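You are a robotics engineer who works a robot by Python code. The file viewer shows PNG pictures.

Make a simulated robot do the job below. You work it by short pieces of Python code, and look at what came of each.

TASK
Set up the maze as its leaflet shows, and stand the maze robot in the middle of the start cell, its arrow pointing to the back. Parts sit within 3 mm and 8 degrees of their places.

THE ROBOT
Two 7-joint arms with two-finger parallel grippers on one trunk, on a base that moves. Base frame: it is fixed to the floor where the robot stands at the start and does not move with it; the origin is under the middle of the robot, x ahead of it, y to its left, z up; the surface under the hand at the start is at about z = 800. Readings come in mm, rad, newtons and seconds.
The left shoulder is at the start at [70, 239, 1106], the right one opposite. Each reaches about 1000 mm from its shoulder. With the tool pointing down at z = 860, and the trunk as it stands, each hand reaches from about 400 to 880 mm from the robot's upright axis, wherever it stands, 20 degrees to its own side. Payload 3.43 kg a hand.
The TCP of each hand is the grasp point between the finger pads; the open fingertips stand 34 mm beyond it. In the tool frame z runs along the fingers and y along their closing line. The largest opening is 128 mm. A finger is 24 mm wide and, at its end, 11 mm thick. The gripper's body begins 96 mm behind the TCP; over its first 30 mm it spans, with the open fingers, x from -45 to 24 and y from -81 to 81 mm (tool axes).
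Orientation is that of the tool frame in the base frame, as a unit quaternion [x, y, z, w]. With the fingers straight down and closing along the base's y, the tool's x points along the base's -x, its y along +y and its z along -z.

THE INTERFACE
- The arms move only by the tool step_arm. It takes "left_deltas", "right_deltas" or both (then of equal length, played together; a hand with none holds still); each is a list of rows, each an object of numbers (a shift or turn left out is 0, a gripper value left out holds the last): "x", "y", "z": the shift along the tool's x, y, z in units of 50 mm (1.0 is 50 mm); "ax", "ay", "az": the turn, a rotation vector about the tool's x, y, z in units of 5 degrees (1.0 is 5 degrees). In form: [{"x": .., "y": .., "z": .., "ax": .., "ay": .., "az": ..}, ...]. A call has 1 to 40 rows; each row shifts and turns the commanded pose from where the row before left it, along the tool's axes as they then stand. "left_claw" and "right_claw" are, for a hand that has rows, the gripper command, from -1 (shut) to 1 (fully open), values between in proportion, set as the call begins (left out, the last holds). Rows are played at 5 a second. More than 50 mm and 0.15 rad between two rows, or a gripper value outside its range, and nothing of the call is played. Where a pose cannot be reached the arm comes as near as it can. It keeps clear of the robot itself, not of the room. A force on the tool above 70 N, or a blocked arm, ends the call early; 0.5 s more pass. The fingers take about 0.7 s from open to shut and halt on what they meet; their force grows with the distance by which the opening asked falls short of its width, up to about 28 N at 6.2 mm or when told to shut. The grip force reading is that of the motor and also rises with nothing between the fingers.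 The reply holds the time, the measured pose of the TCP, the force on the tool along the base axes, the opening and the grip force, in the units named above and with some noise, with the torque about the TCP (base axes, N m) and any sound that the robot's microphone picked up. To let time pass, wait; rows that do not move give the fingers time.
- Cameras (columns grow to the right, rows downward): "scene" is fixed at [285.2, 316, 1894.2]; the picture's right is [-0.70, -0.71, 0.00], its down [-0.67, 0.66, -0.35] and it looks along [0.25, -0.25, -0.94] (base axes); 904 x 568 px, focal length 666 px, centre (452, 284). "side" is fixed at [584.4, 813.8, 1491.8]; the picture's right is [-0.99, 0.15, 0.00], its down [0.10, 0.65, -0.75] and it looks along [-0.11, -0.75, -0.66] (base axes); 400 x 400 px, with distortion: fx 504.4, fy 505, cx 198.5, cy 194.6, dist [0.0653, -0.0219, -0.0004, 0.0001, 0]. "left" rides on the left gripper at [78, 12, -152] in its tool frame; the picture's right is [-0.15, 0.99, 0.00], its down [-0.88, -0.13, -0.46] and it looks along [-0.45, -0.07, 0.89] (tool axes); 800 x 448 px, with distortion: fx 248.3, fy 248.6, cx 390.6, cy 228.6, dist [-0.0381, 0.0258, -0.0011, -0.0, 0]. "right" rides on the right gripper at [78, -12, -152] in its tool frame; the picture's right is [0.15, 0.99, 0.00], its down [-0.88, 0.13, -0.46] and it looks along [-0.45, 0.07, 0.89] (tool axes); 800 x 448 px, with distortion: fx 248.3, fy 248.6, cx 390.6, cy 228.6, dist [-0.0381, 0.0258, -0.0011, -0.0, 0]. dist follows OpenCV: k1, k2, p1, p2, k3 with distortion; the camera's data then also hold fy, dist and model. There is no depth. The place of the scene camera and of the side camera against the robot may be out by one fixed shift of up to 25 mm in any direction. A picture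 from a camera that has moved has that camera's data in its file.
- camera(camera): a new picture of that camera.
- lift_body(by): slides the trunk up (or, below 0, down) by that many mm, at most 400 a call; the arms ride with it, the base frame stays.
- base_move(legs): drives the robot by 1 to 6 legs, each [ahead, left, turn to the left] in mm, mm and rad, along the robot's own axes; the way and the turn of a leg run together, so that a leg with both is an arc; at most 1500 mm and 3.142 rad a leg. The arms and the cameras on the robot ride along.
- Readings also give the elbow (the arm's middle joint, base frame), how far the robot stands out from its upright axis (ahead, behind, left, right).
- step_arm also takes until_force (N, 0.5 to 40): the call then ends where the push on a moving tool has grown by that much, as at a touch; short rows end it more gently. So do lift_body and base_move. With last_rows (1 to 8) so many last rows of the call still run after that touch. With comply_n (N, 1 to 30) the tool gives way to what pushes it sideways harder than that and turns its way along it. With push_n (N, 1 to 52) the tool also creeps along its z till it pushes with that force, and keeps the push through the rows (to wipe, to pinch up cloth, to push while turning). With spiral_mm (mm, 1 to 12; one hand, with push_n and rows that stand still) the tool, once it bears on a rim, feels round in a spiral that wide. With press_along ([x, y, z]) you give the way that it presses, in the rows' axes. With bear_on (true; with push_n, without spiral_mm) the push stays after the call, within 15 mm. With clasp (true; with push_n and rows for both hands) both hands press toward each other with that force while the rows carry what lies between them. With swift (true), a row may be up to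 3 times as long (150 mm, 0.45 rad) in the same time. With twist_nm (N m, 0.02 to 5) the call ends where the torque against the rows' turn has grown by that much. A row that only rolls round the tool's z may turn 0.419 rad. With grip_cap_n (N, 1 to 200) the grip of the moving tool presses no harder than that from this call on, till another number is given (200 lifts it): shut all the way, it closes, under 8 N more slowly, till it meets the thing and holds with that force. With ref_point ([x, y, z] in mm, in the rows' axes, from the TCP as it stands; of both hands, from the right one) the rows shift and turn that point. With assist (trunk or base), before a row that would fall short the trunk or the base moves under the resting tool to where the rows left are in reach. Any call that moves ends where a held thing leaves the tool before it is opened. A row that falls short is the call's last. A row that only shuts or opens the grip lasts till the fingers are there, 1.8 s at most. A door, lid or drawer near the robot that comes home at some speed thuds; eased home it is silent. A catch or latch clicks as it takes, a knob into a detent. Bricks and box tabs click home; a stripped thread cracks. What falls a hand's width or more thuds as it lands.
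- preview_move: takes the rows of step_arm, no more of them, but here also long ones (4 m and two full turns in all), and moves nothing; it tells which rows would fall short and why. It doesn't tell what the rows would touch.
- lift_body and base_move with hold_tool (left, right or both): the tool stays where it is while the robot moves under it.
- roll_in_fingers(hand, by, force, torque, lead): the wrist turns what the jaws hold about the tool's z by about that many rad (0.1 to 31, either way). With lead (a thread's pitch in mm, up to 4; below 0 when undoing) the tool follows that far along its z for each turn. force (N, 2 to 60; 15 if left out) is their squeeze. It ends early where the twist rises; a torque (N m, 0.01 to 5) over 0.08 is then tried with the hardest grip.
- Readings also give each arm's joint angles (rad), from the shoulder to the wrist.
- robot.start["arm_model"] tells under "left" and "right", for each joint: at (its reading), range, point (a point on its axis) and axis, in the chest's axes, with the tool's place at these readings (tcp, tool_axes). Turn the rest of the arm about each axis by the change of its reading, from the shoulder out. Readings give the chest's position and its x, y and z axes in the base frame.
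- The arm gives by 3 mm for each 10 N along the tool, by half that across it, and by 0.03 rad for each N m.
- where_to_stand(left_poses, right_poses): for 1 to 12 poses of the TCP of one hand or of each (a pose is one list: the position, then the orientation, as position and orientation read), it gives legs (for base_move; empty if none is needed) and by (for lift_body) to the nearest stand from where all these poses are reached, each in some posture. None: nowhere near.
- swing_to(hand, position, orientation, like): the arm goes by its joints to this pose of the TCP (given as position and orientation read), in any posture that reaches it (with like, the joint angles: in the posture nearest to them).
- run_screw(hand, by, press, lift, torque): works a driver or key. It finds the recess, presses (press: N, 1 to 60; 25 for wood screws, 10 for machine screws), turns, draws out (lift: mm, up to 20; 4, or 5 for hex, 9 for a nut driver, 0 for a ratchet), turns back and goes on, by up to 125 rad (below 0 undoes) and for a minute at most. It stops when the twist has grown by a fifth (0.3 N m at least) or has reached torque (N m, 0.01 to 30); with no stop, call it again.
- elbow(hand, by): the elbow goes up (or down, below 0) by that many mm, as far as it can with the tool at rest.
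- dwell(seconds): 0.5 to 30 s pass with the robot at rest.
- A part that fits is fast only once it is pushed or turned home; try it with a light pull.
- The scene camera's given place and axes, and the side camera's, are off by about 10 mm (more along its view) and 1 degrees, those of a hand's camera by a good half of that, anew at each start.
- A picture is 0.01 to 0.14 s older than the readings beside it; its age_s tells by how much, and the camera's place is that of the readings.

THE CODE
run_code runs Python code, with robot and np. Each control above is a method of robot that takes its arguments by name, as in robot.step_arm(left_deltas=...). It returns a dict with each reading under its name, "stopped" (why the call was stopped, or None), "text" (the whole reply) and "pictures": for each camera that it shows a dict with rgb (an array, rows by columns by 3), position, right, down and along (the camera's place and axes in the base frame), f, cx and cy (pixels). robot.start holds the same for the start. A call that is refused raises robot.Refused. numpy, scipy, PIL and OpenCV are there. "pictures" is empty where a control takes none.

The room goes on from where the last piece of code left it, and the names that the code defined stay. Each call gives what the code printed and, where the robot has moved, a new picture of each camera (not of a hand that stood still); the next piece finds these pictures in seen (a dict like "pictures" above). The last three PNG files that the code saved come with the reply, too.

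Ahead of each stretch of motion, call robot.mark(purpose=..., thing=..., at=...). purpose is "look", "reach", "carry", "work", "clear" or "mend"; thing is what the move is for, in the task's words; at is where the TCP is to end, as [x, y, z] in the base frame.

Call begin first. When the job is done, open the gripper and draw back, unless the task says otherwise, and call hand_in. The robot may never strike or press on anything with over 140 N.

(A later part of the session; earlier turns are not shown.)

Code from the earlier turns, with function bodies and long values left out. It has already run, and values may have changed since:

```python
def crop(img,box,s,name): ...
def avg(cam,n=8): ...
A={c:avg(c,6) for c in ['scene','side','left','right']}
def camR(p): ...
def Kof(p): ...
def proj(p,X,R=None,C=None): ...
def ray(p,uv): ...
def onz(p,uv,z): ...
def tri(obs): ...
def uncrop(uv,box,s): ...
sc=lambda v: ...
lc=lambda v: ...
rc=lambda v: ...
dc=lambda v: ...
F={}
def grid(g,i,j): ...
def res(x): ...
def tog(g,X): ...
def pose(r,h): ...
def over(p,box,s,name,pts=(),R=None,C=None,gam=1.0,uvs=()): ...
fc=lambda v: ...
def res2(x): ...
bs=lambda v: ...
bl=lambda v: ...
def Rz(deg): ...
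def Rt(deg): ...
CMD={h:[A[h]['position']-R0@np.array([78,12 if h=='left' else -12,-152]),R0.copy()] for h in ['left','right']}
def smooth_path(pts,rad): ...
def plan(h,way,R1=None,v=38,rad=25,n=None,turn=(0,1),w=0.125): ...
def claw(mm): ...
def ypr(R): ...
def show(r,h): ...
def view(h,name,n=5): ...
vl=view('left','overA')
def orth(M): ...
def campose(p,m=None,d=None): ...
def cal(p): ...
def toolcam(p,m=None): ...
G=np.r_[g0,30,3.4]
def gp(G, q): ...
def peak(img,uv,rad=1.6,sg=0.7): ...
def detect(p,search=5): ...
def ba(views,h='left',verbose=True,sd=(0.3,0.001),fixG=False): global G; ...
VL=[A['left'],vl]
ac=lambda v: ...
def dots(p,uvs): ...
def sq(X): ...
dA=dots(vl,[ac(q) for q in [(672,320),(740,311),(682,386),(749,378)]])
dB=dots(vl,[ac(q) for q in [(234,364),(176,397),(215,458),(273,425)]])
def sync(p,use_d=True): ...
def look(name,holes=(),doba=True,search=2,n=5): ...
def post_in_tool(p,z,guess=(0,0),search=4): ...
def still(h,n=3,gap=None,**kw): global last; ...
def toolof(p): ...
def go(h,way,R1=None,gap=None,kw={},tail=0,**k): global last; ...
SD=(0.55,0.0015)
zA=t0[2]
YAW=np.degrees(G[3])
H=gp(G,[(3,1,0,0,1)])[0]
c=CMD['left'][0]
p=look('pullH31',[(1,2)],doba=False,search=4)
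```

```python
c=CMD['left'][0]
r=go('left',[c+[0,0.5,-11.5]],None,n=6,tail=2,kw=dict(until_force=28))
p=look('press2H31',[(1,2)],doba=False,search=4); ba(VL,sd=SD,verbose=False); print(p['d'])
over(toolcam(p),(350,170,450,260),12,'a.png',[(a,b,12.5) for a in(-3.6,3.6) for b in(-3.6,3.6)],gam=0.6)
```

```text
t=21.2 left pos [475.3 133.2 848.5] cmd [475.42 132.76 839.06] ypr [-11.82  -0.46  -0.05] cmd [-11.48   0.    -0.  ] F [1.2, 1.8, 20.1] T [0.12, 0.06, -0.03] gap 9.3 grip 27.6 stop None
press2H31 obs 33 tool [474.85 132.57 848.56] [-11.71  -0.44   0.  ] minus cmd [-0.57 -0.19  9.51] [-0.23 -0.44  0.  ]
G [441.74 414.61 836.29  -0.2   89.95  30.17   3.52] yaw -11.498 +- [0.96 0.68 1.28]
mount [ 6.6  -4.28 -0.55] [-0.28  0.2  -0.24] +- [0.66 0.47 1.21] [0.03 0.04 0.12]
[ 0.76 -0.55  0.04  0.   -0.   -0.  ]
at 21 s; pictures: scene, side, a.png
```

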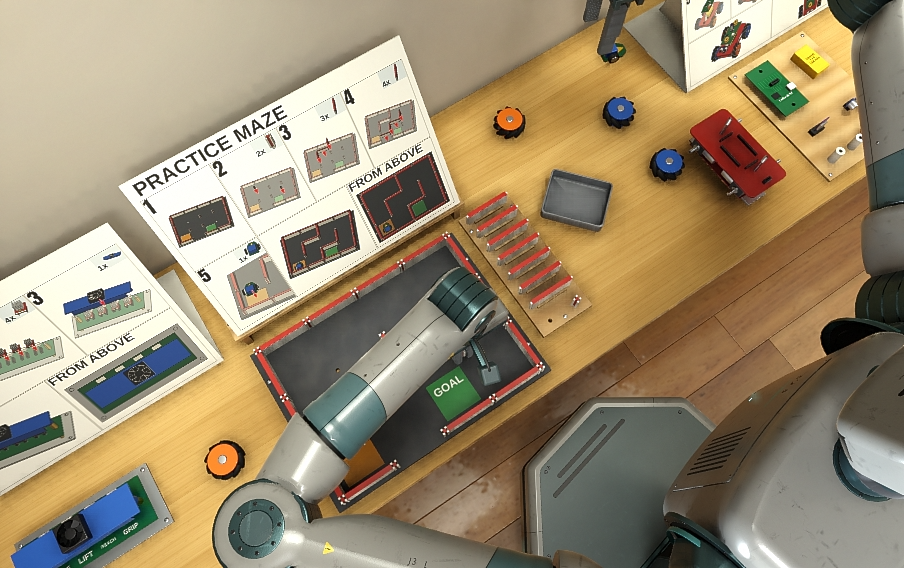

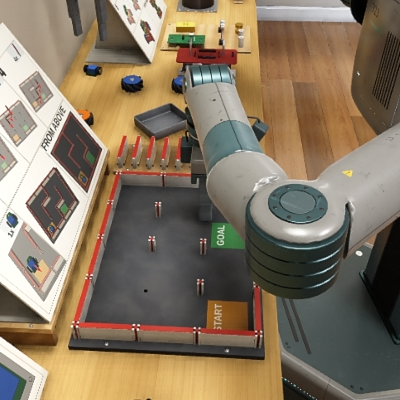

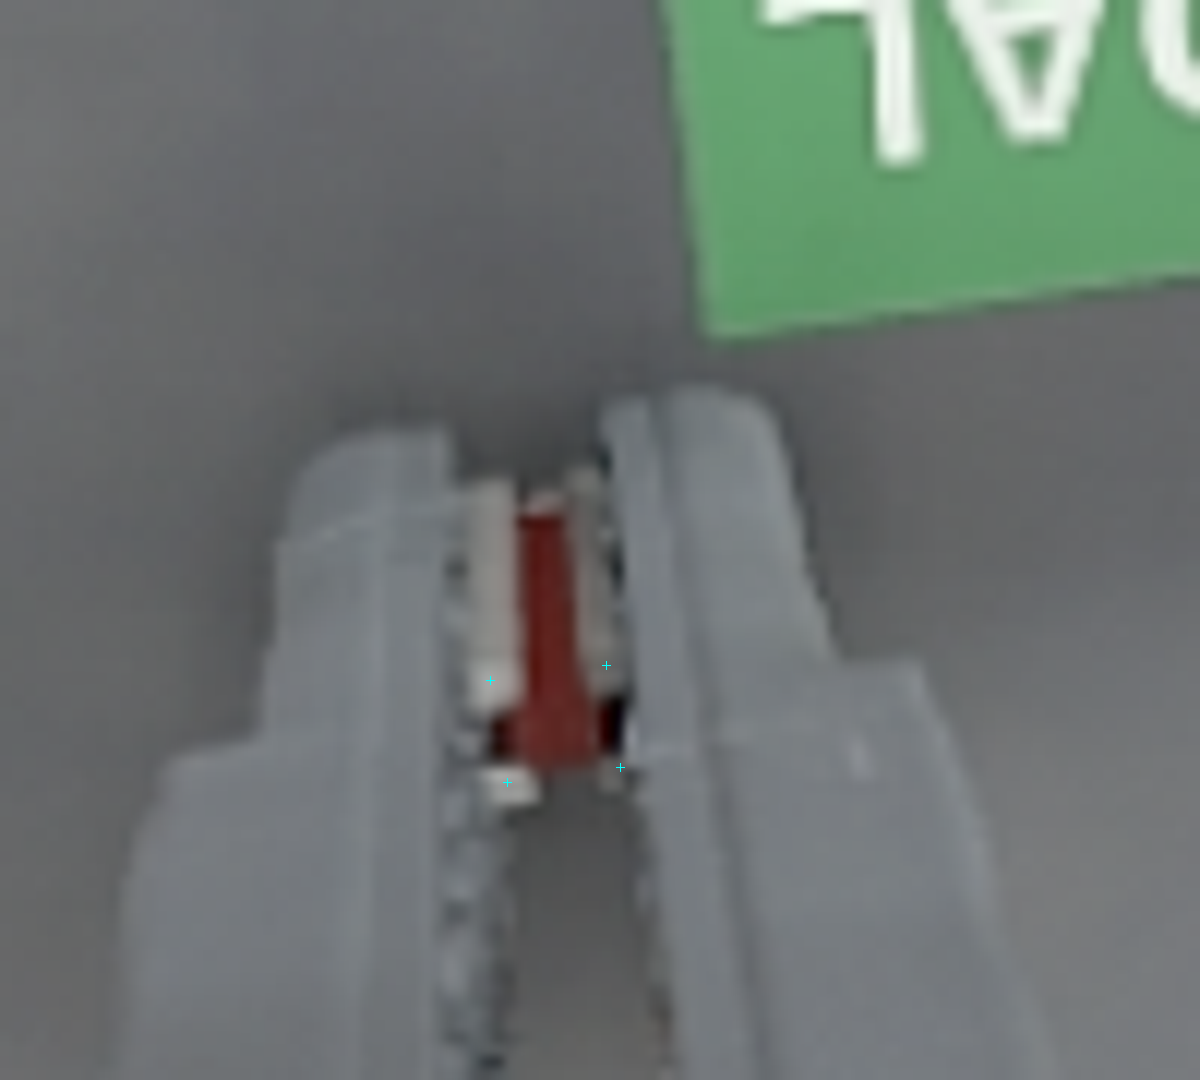

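```python
VL=[q for q in VL if q['name'] not in('pressH31','pullH31')]
cB,yB,_=sq([onz(cal(vl),u,G[2]) for u in dB]); print(cB,yB, sq([onz(cal(vl),u,G[2]) for u in dA]))
c=CMD['left'][0]
robot.mark(purpose='clear',thing='post',at=[c[0],c[1],849])
r=go('left',[c+[0,0,8.5]],None,n=2)
r=still('left',2,gap=24)
c=CMD['left'][0]
robot.mark(purpose='reach',thing='post',at=[cB[0],cB[1],849])
r=go('left',[[c[0],c[1],905],[cB[0],cB[1],905],[cB[0]-0.4,cB[1],848.5]],Rt(yB),v=32,tail=2,turn=(0.2,0.8))
p=look('atB',[],doba=False,search=4); ba(VL,sd=SD,verbose=False); print(p.get('d'))
over(toolcam(p),(350,170,450,260),12,'a.png',[(a,b,toolof(p)[0][2]-G[2]) for a in(-3.6,3.6) for b in(-3.6,3.6)],gam=0.7)
print(post_in_tool(p,toolof(p)[0][2]-G[2]))
```

```text
[402.72 -62.07 836.29] 8.388491871603287 (array([412.78, -13.07, 836.29]), np.float64(-11.793438901356309), np.float64(3.545369955557682))
t=22.1 left pos [474.4 132.2 850.4] cmd [475.42 132.76 847.56] ypr [-11.82  -0.24   0.09] cmd [-11.48   0.    -0.  ] F [1.3, -1.7, -0.6] T [-0.07, -0.07, 0.0] gap 9.3 grip 28.0 stop None
t=22.9 left pos [474.5 133.4 850.6] cmd [475.42 132.76 847.56] ypr [-11.71   0.09   0.24] cmd [-11.48   0.    -0.  ] F [0.7, -0.1, 0.1] T [-0.02, 0.01, 0.0] gap 24.3 grip 0.0 stop None
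t=25.8 left pos [402.3 -63.  848.5] cmd [402.32 -62.07 848.5 ] ypr [ 8.49 -0.21  0.25] cmd [ 8.39  0.   -0.  ] F [-0.2, 0.9, 0.8] T [0.0, -0.04, 0.04] gap 24.3 grip 0.1 stop None
atB obs 16 tool [402.56 -62.48 847.77] [ 8.38 -0.23  0.22] minus cmd [ 0.24 -0.41 -0.73] [-0.01 -0.23  0.22]
G [441.09 414.53 836.52  -0.2   89.9   30.15   3.52] yaw -11.429 +- [0.98 0.71 1.22]
mount [ 6.52 -4.4  -0.8 ] [-0.3   0.27 -0.31] +- [0.63 0.48 1.18] [0.04 0.04 0.11]
[-0.2  -0.26  0.18 -0.    0.   -0.  ]
(array([-0.24,  0.52, 11.24]), array([[-3.95, -2.94, 11.24],
       [-3.74,  3.97, 11.24]]))
at 26 s; pictures: scene, left, side, a.png
```

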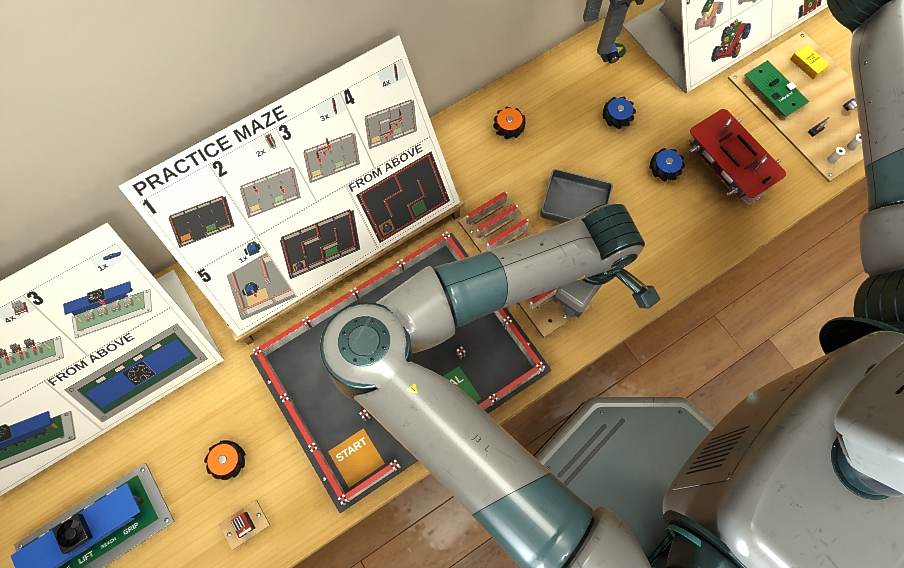

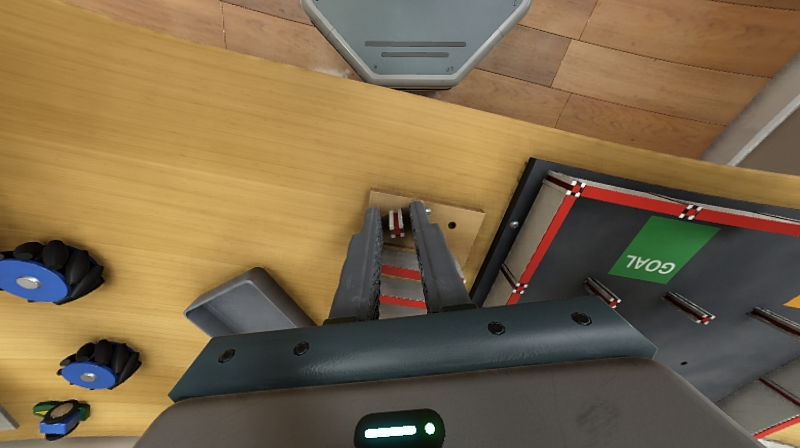

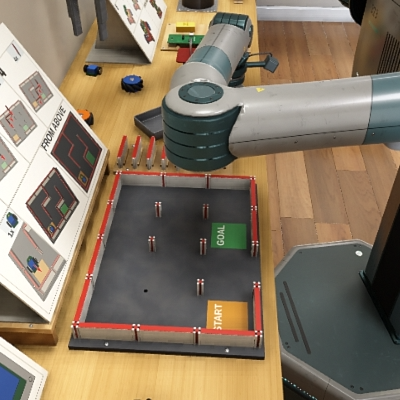

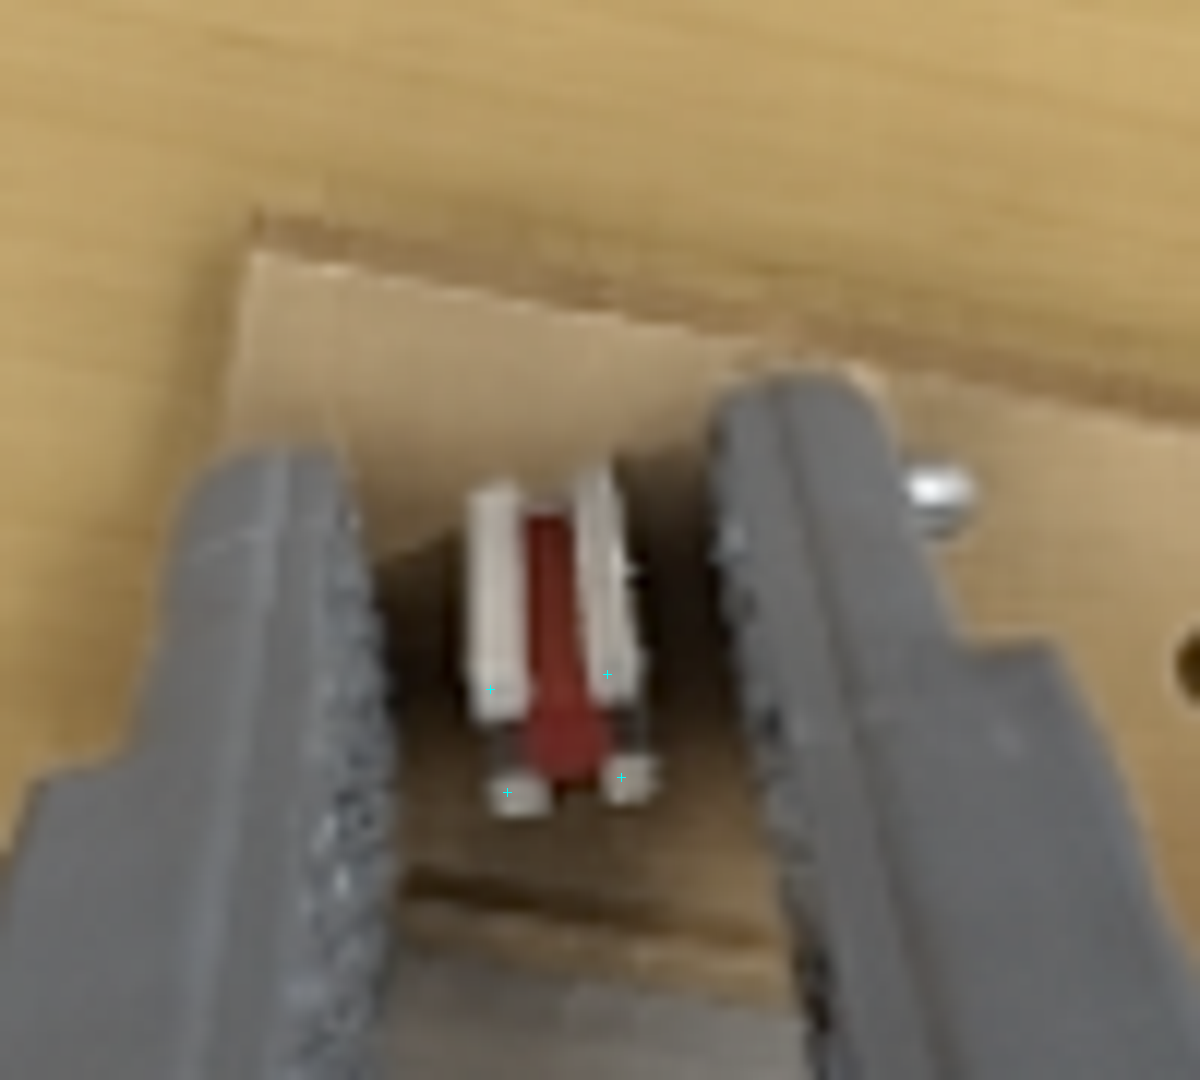

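```python
r=still('left',3,gap=0)
c=CMD['left'][0]; YAW=np.degrees(G[3]); H=gp(G,[(1,2,0,0,1)])[0]; zB=848.0
robot.mark(purpose='carry',thing='post',at=[H[0],H[1],zB])
r=go('left',[[c[0],c[1],920],[H[0],H[1],920],[H[0],H[1],zB+16]],Rt(YAW),v=34,tail=2,turn=(0.18,0.85))
p=look('overH12',[],doba=False,search=4); ba(VL,sd=SD,verbose=False); print(p['d'])
H=gp(G,[(1,2,0,0,1)])[0]; print(H)
over(cal(p),(350,170,450,260),12,'a.png',[H],gam=0.6)
```

```text
t=26.8 left pos [402.6 -63.1 848.7] cmd [402.32 -62.07 848.5 ] ypr [ 8.49 -0.21  0.25] cmd [ 8.39  0.   -0.  ] F [0.1, -0.9, 0.3] T [0.0, 0.0, 0.04] gap 8.8 grip 28.3 stop None
t=31.6 left pos [601.6 289.7 864.9] cmd [599.51 290.79 864.  ] ypr [-11.48  -0.14   0.22] cmd [-11.43   0.    -0.  ] F [0.3, 0.5, 0.5] T [-0.01, 0.04, 0.01] gap 8.8 grip 28.3 stop None
overH12 obs 40 tool [601.31 289.56 864.99] [-11.49  -0.07   0.15] minus cmd [ 1.81 -1.22  0.99] [-0.06 -0.07  0.15]
G [441.7  414.12 836.72  -0.2   89.82  30.11   3.51] yaw -11.535 +- [0.83 0.63 1.21]
mount [ 6.45 -4.32 -0.82] [-0.32  0.28 -0.21] +- [0.63 0.46 1.18] [0.04 0.04 0.09]
[-0.21  0.75  0.04  0.    0.    0.  ]
[599.75 290.2  806.61]
at 32 s; pictures: scene, left, side, a.png
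```

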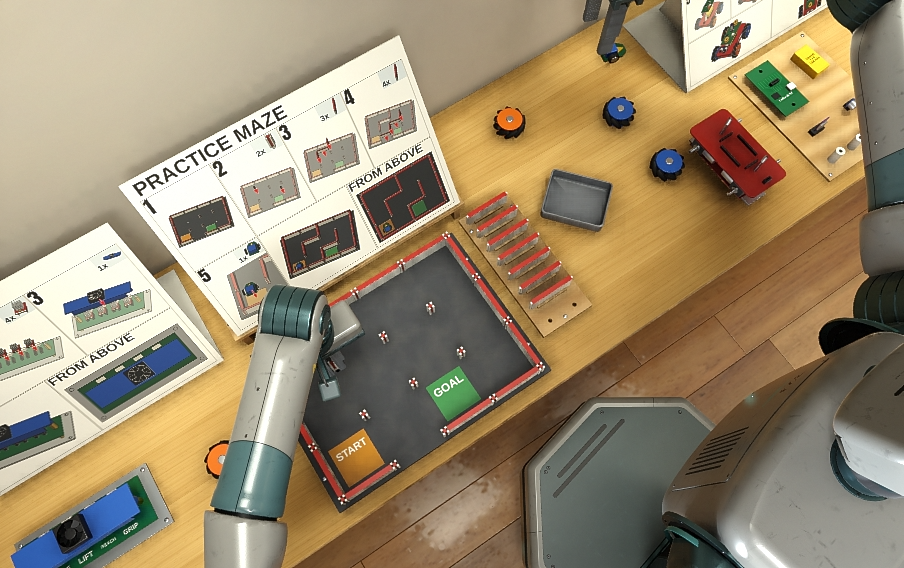

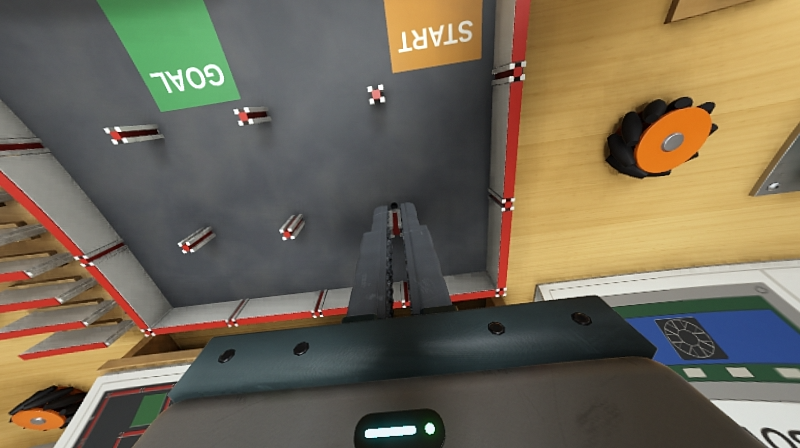

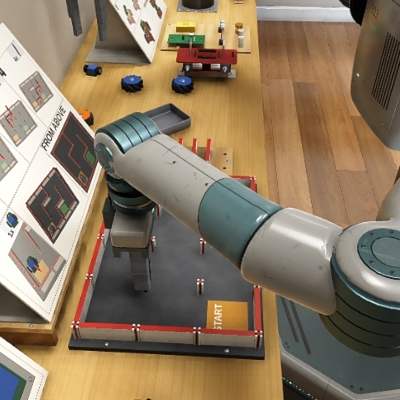

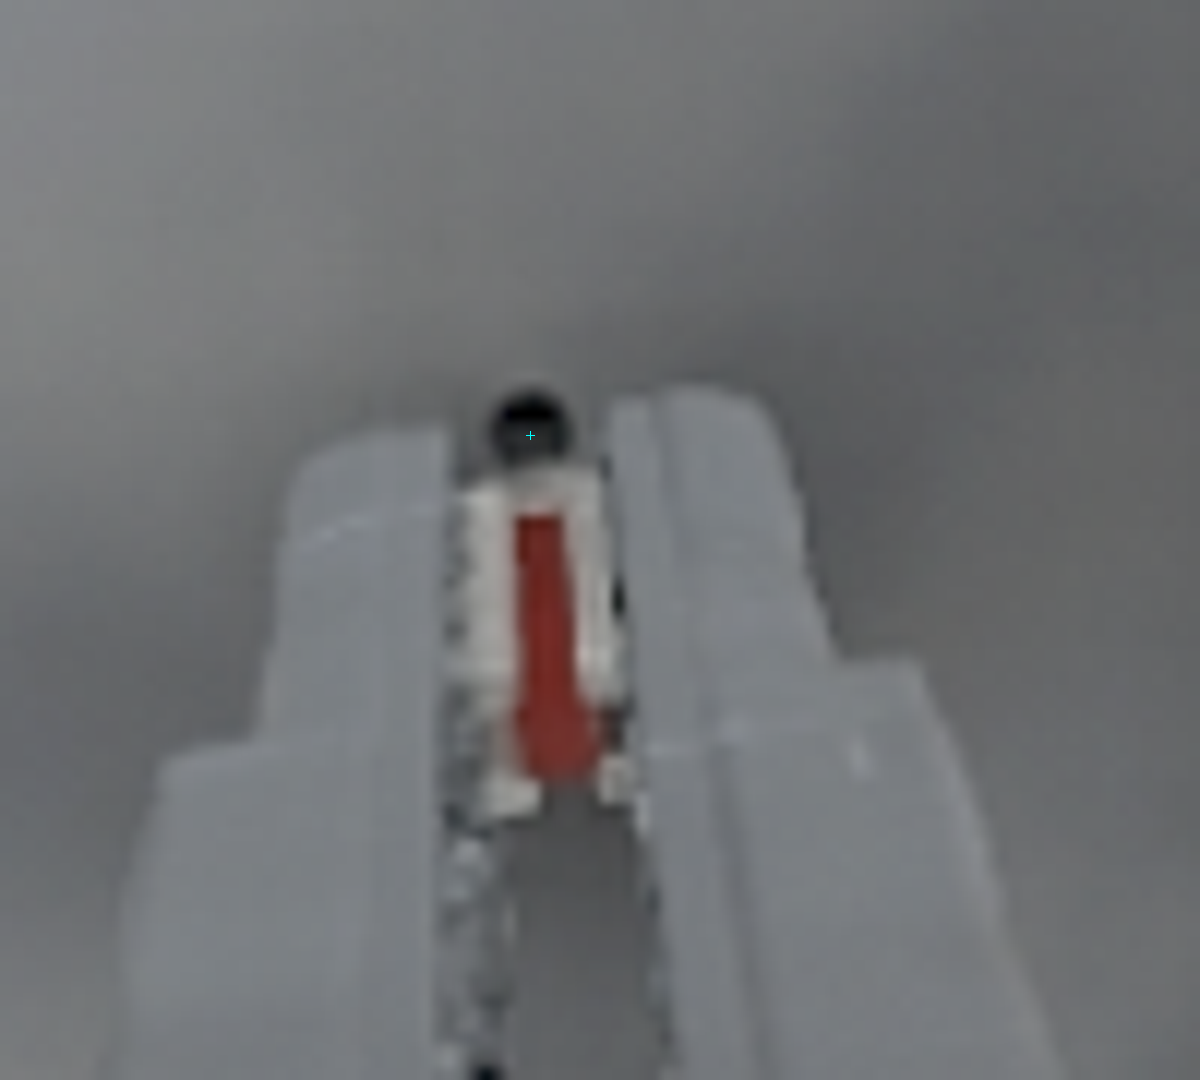

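```python
sync(p); YAW=np.degrees(G[3]); T=H+[-0.3,0,0]
r=go('left',[[T[0],T[1],zB+13],[T[0],T[1],zB-3.5]],Rt(YAW),n=6,rad=1,tail=2,kw=dict(until_force=8),turn=(0,0.3))
p=look('inH12',[],doba=False,search=4); ba(VL,sd=SD,verbose=False); print(p['d'])
over(toolcam(p),(350,170,450,260),12,'a.png',[(a,b,11.3) for a in(-3.6,3.6) for b in(-3.6,3.6)],gam=0.6)
```

```text
t=33.2 left pos [597.9 290.2 856. ] cmd [599.45 290.2  844.5 ] ypr [-11.48  -0.14   0.22] cmd [-11.53   0.    -0.  ] F [-0.1, 0.2, -0.2] T [0.02, -0.03, -0.03] gap 8.8 grip 27.8 stop stopped in row 5 (left hand): the force on the tool changed by as much as was asked; the commanded pose now lies on the row's line, as far along as the tool got
   >> stopped in row 5 (left hand): the force on the tool changed by as much as was asked; the commanded pose now lies on the row's line, as far along as the tool got
inH12 obs 36 tool [598.27 289.58 856.52] [-11.5   -0.17   0.25] minus cmd [-1.17 -0.62 12.02] [ 0.04 -0.17  0.25]
G [441.41 414.05 836.82  -0.2   89.8   30.09   3.51] yaw -11.497 +- [0.77 0.58 1.2 ]
mount [ 6.36 -4.43 -0.87] [-0.33  0.31 -0.25] +- [0.63 0.45 1.18] [0.03 0.04 0.08]
[ 0.38 -0.09 -0.41  0.    0.    0.  ]
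at 33 s; pictures: scene, left, side, a.png
```

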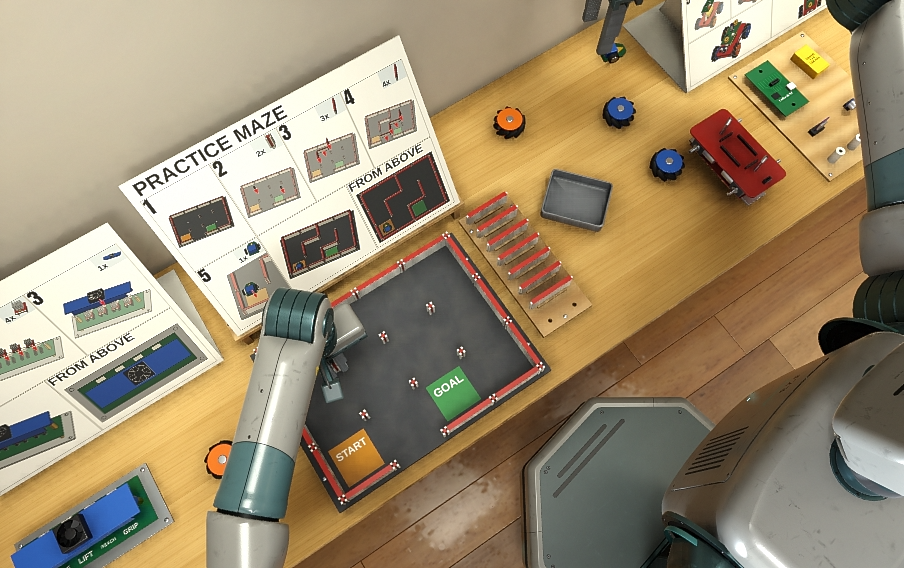

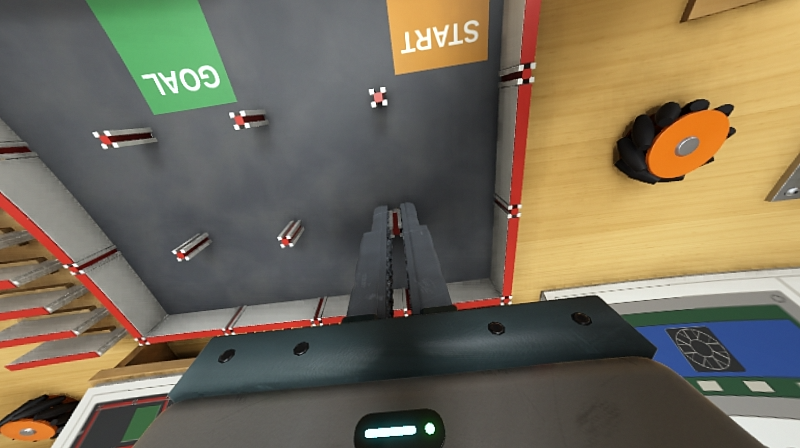

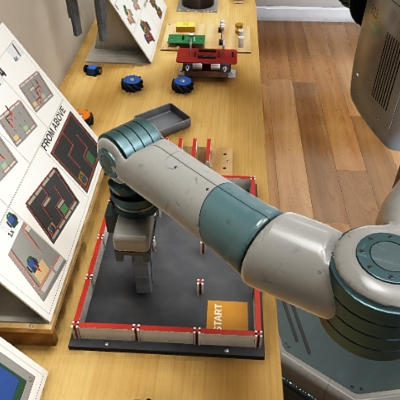

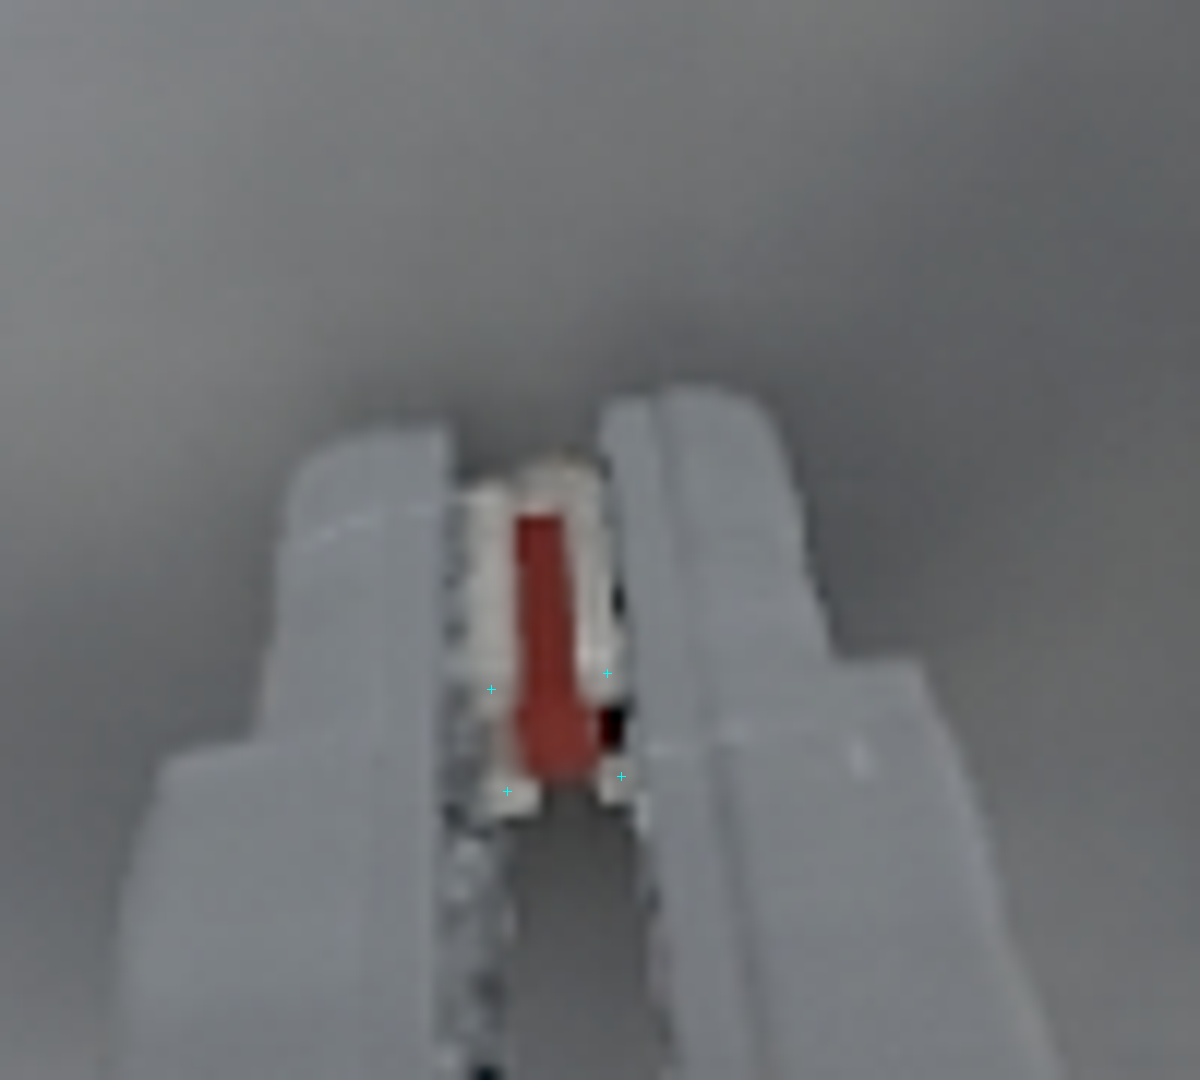

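```python
sync(p); H=gp(G,[(1,2,0,0,1)])[0]; c,Rc=CMD['left']; peg=c+Rc@np.array([-0.2,0,49]); print(peg-H)
robot.mark(purpose='work',thing='post',at=[H[0],H[1],zB])
r=go('left',[c+[0.9,0.8,0]],None,n=3,tail=6,kw=dict(push_n=5))
p=look('inH12b',[],doba=False,search=4); ba(VL,sd=SD,verbose=False); print(p['d'])
over(toolcam(p),(350,170,450,260),12,'a.png',[(a,b,11.3) for a in(-3.6,3.6) for b in(-3.6,3.6)],gam=0.6)
```

```text
[-0.65 -0.54  0.37]
t=35.4 left pos [600.1 290.1 852.1] cmd [599.55 290.29 856.11] ypr [-11.48   0.01  -0.11] cmd [-11.45  -0.01   0.32] F [1.7, 0.5, 1.1] T [0.03, -0.06, -0.01] gap 8.8 grip 27.9 stop None
inH12b obs 20 tool [600.48 290.18 851.58] [-11.52   0.01  -0.13] minus cmd [ 0.92 -0.11 -4.53] [-0.07  0.02 -0.45]
G [441.69 414.15 836.8   -0.2   89.83  30.09   3.51] yaw -11.534 +- [0.75 0.55 1.19]
mount [ 6.32 -4.43 -0.89] [-0.34  0.33 -0.22] +- [0.63 0.45 1.18] [0.03 0.04 0.07]
[-0.71  0.02 -0.2   0.    0.    0.  ]
at 35 s; pictures: scene, left, side, a.png
```

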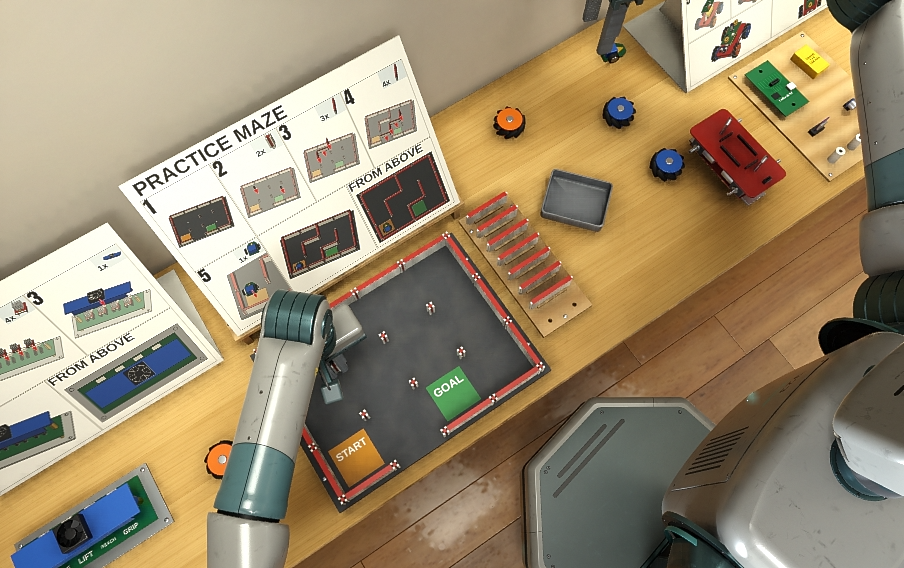

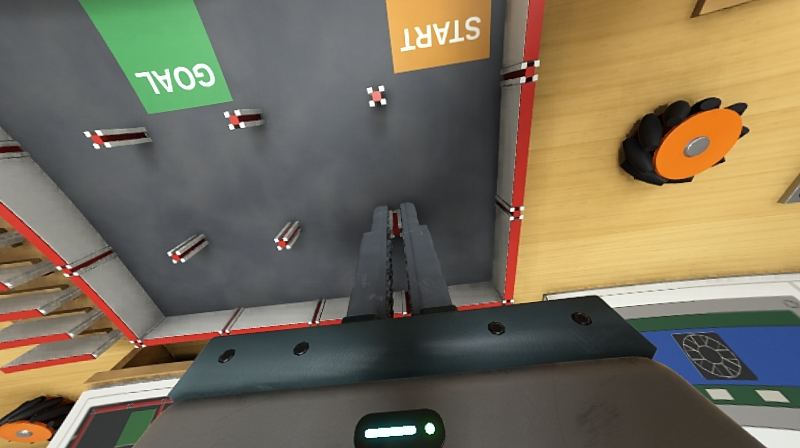

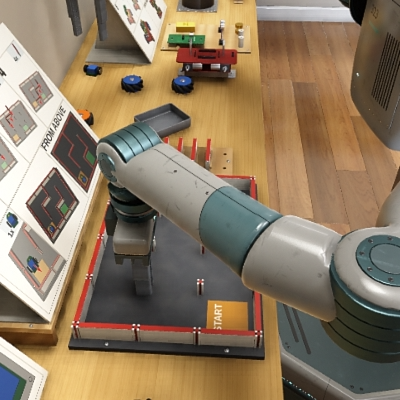

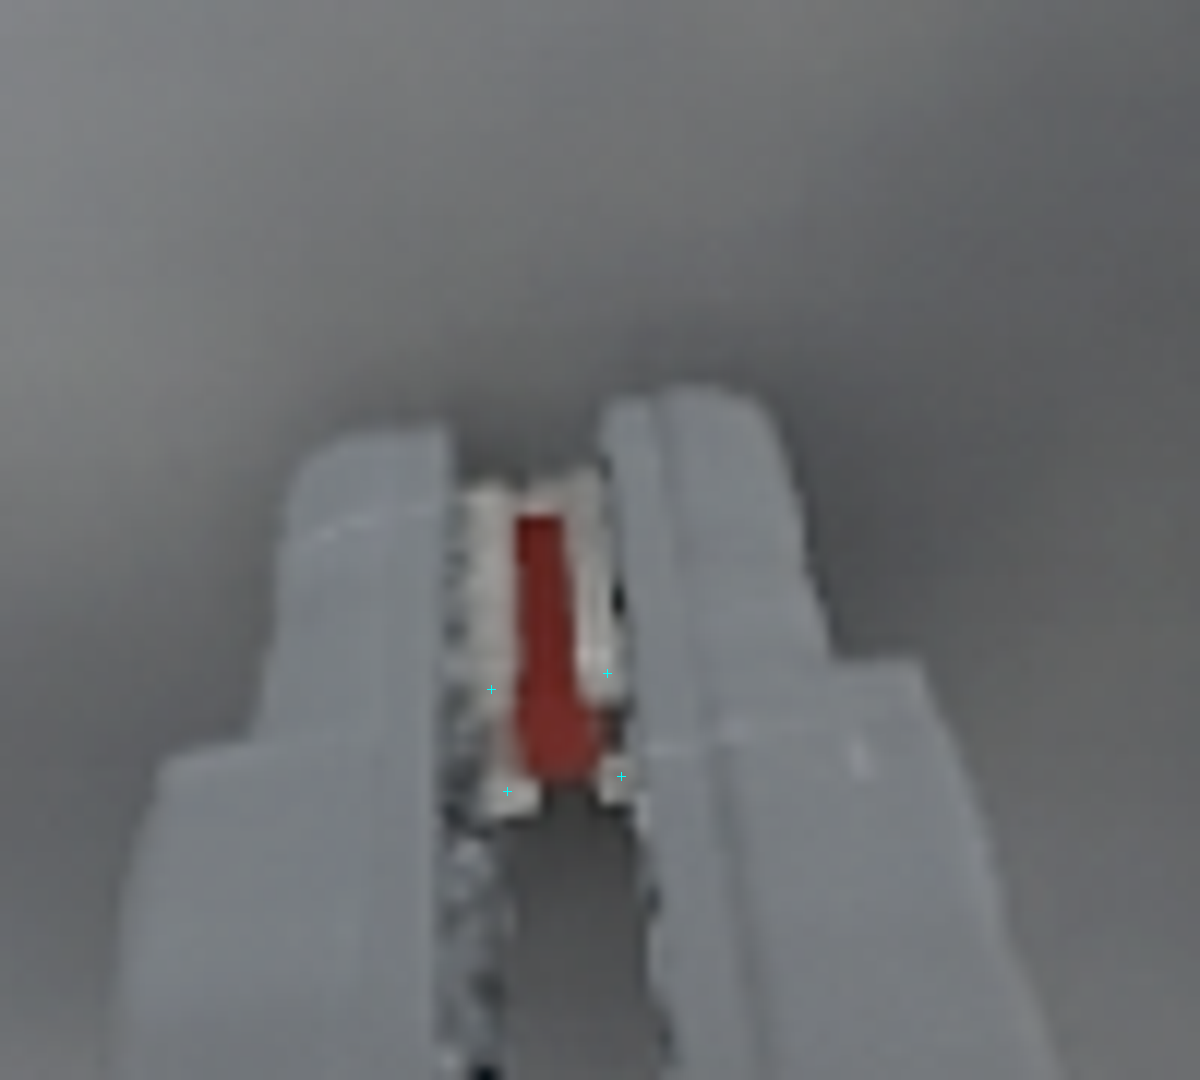

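```python
sync(p); c=CMD['left'][0]
r=go('left',[c+[0.2,0,-8]],None,n=4,tail=1,kw=dict(until_force=10))
p=look('inH12c',[],doba=False,search=4); ba(VL,sd=SD,verbose=False); print(p['d'])
def fromg(x,y,z=0):
    c,s=np.cos(G[3]),np.sin(G[3]); return G[:3]+np.array([x*c-y*s,x*s+y*c,z])
cl=cal(A['left'])
for k in range(7):
    print(k,[tog(G,onz(cl,F[n+str(k)]['left'],G[2]-0.5)) for n in('wl','wr') if 'left' in F[n+str(k)]])
q=[v for v in VL if v['name']=='overH31'][0]
over(cal(q),(130,215,300,345),9,'a.png',[fromg(93+31*k+a,-449+b) for k in range(7) for a in(-4,4) for b in(-39.5,39.5)],gam=0.8)
over(cal(vl),(335,210,435,320),12,'b.png',[fromg(93+31*k+a,-449+b) for k in range(7) for a in(-4,4) for b in(-39.5,20,39.5)],gam=0.8)
over(p,(355,75,400,120),24,'c.png')
```

```text
t=37.0 left pos [599.5 290.7 847.7] cmd [599.96 290.2  843.38] ypr [-11.48  -0.11  -0.01] cmd [-11.48   0.06  -0.06] F [-1.0, 0.0, 3.0] T [-0.01, -0.05, -0.02] gap 8.8 grip 27.9 stop stopped in row 5 (left hand): the force on the tool changed by as much as was asked; the commanded pose now lies on the row's line, as far along as the tool got
   >> stopped in row 5 (left hand): the force on the tool changed by as much as was asked; the commanded pose now lies on the row's line, as far along as the tool got
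inH12c obs 24 tool [599.05 290.78 847.65] [-11.47  -0.09  -0.03] minus cmd [-0.91  0.58  4.28] [ 0.01 -0.15  0.03]
G [441.56 414.22 836.76  -0.2   89.85  30.09   3.51] yaw -11.512 +- [0.73 0.54 1.19]
mount [ 6.29 -4.5  -0.91] [-0.35  0.34 -0.25] +- [0.63 0.45 1.17] [0.03 0.04 0.07]
[ 0.21 -0.46  0.1   0.    0.    0.  ]
0 [array([  92.77, -408.27,   -0.5 ]), array([  93.14, -488.85,   -0.5 ])]
1 [array([ 123.59, -408.01,   -0.5 ]), array([ 123.36, -489.76,   -0.5 ])]
2 [array([ 154.83, -408.26,   -0.5 ]), array([ 154.32, -489.58,   -0.5 ])]
3 [array([ 185.43, -408.09,   -0.5 ]), array([ 185.15, -489.64,   -0.5 ])]
4 [array([ 216.08, -408.04,   -0.5 ]), array([ 216.04, -489.23,   -0.5 ])]
5 [array([ 246.63, -408.13,   -0.5 ]), array([ 246.9 , -489.21,   -0.5 ])]
6 [array([ 278.06, -489.28,   -0.5 ])]
at 37 s; pictures: scene, left, side, a.png, b.png, c.png
```

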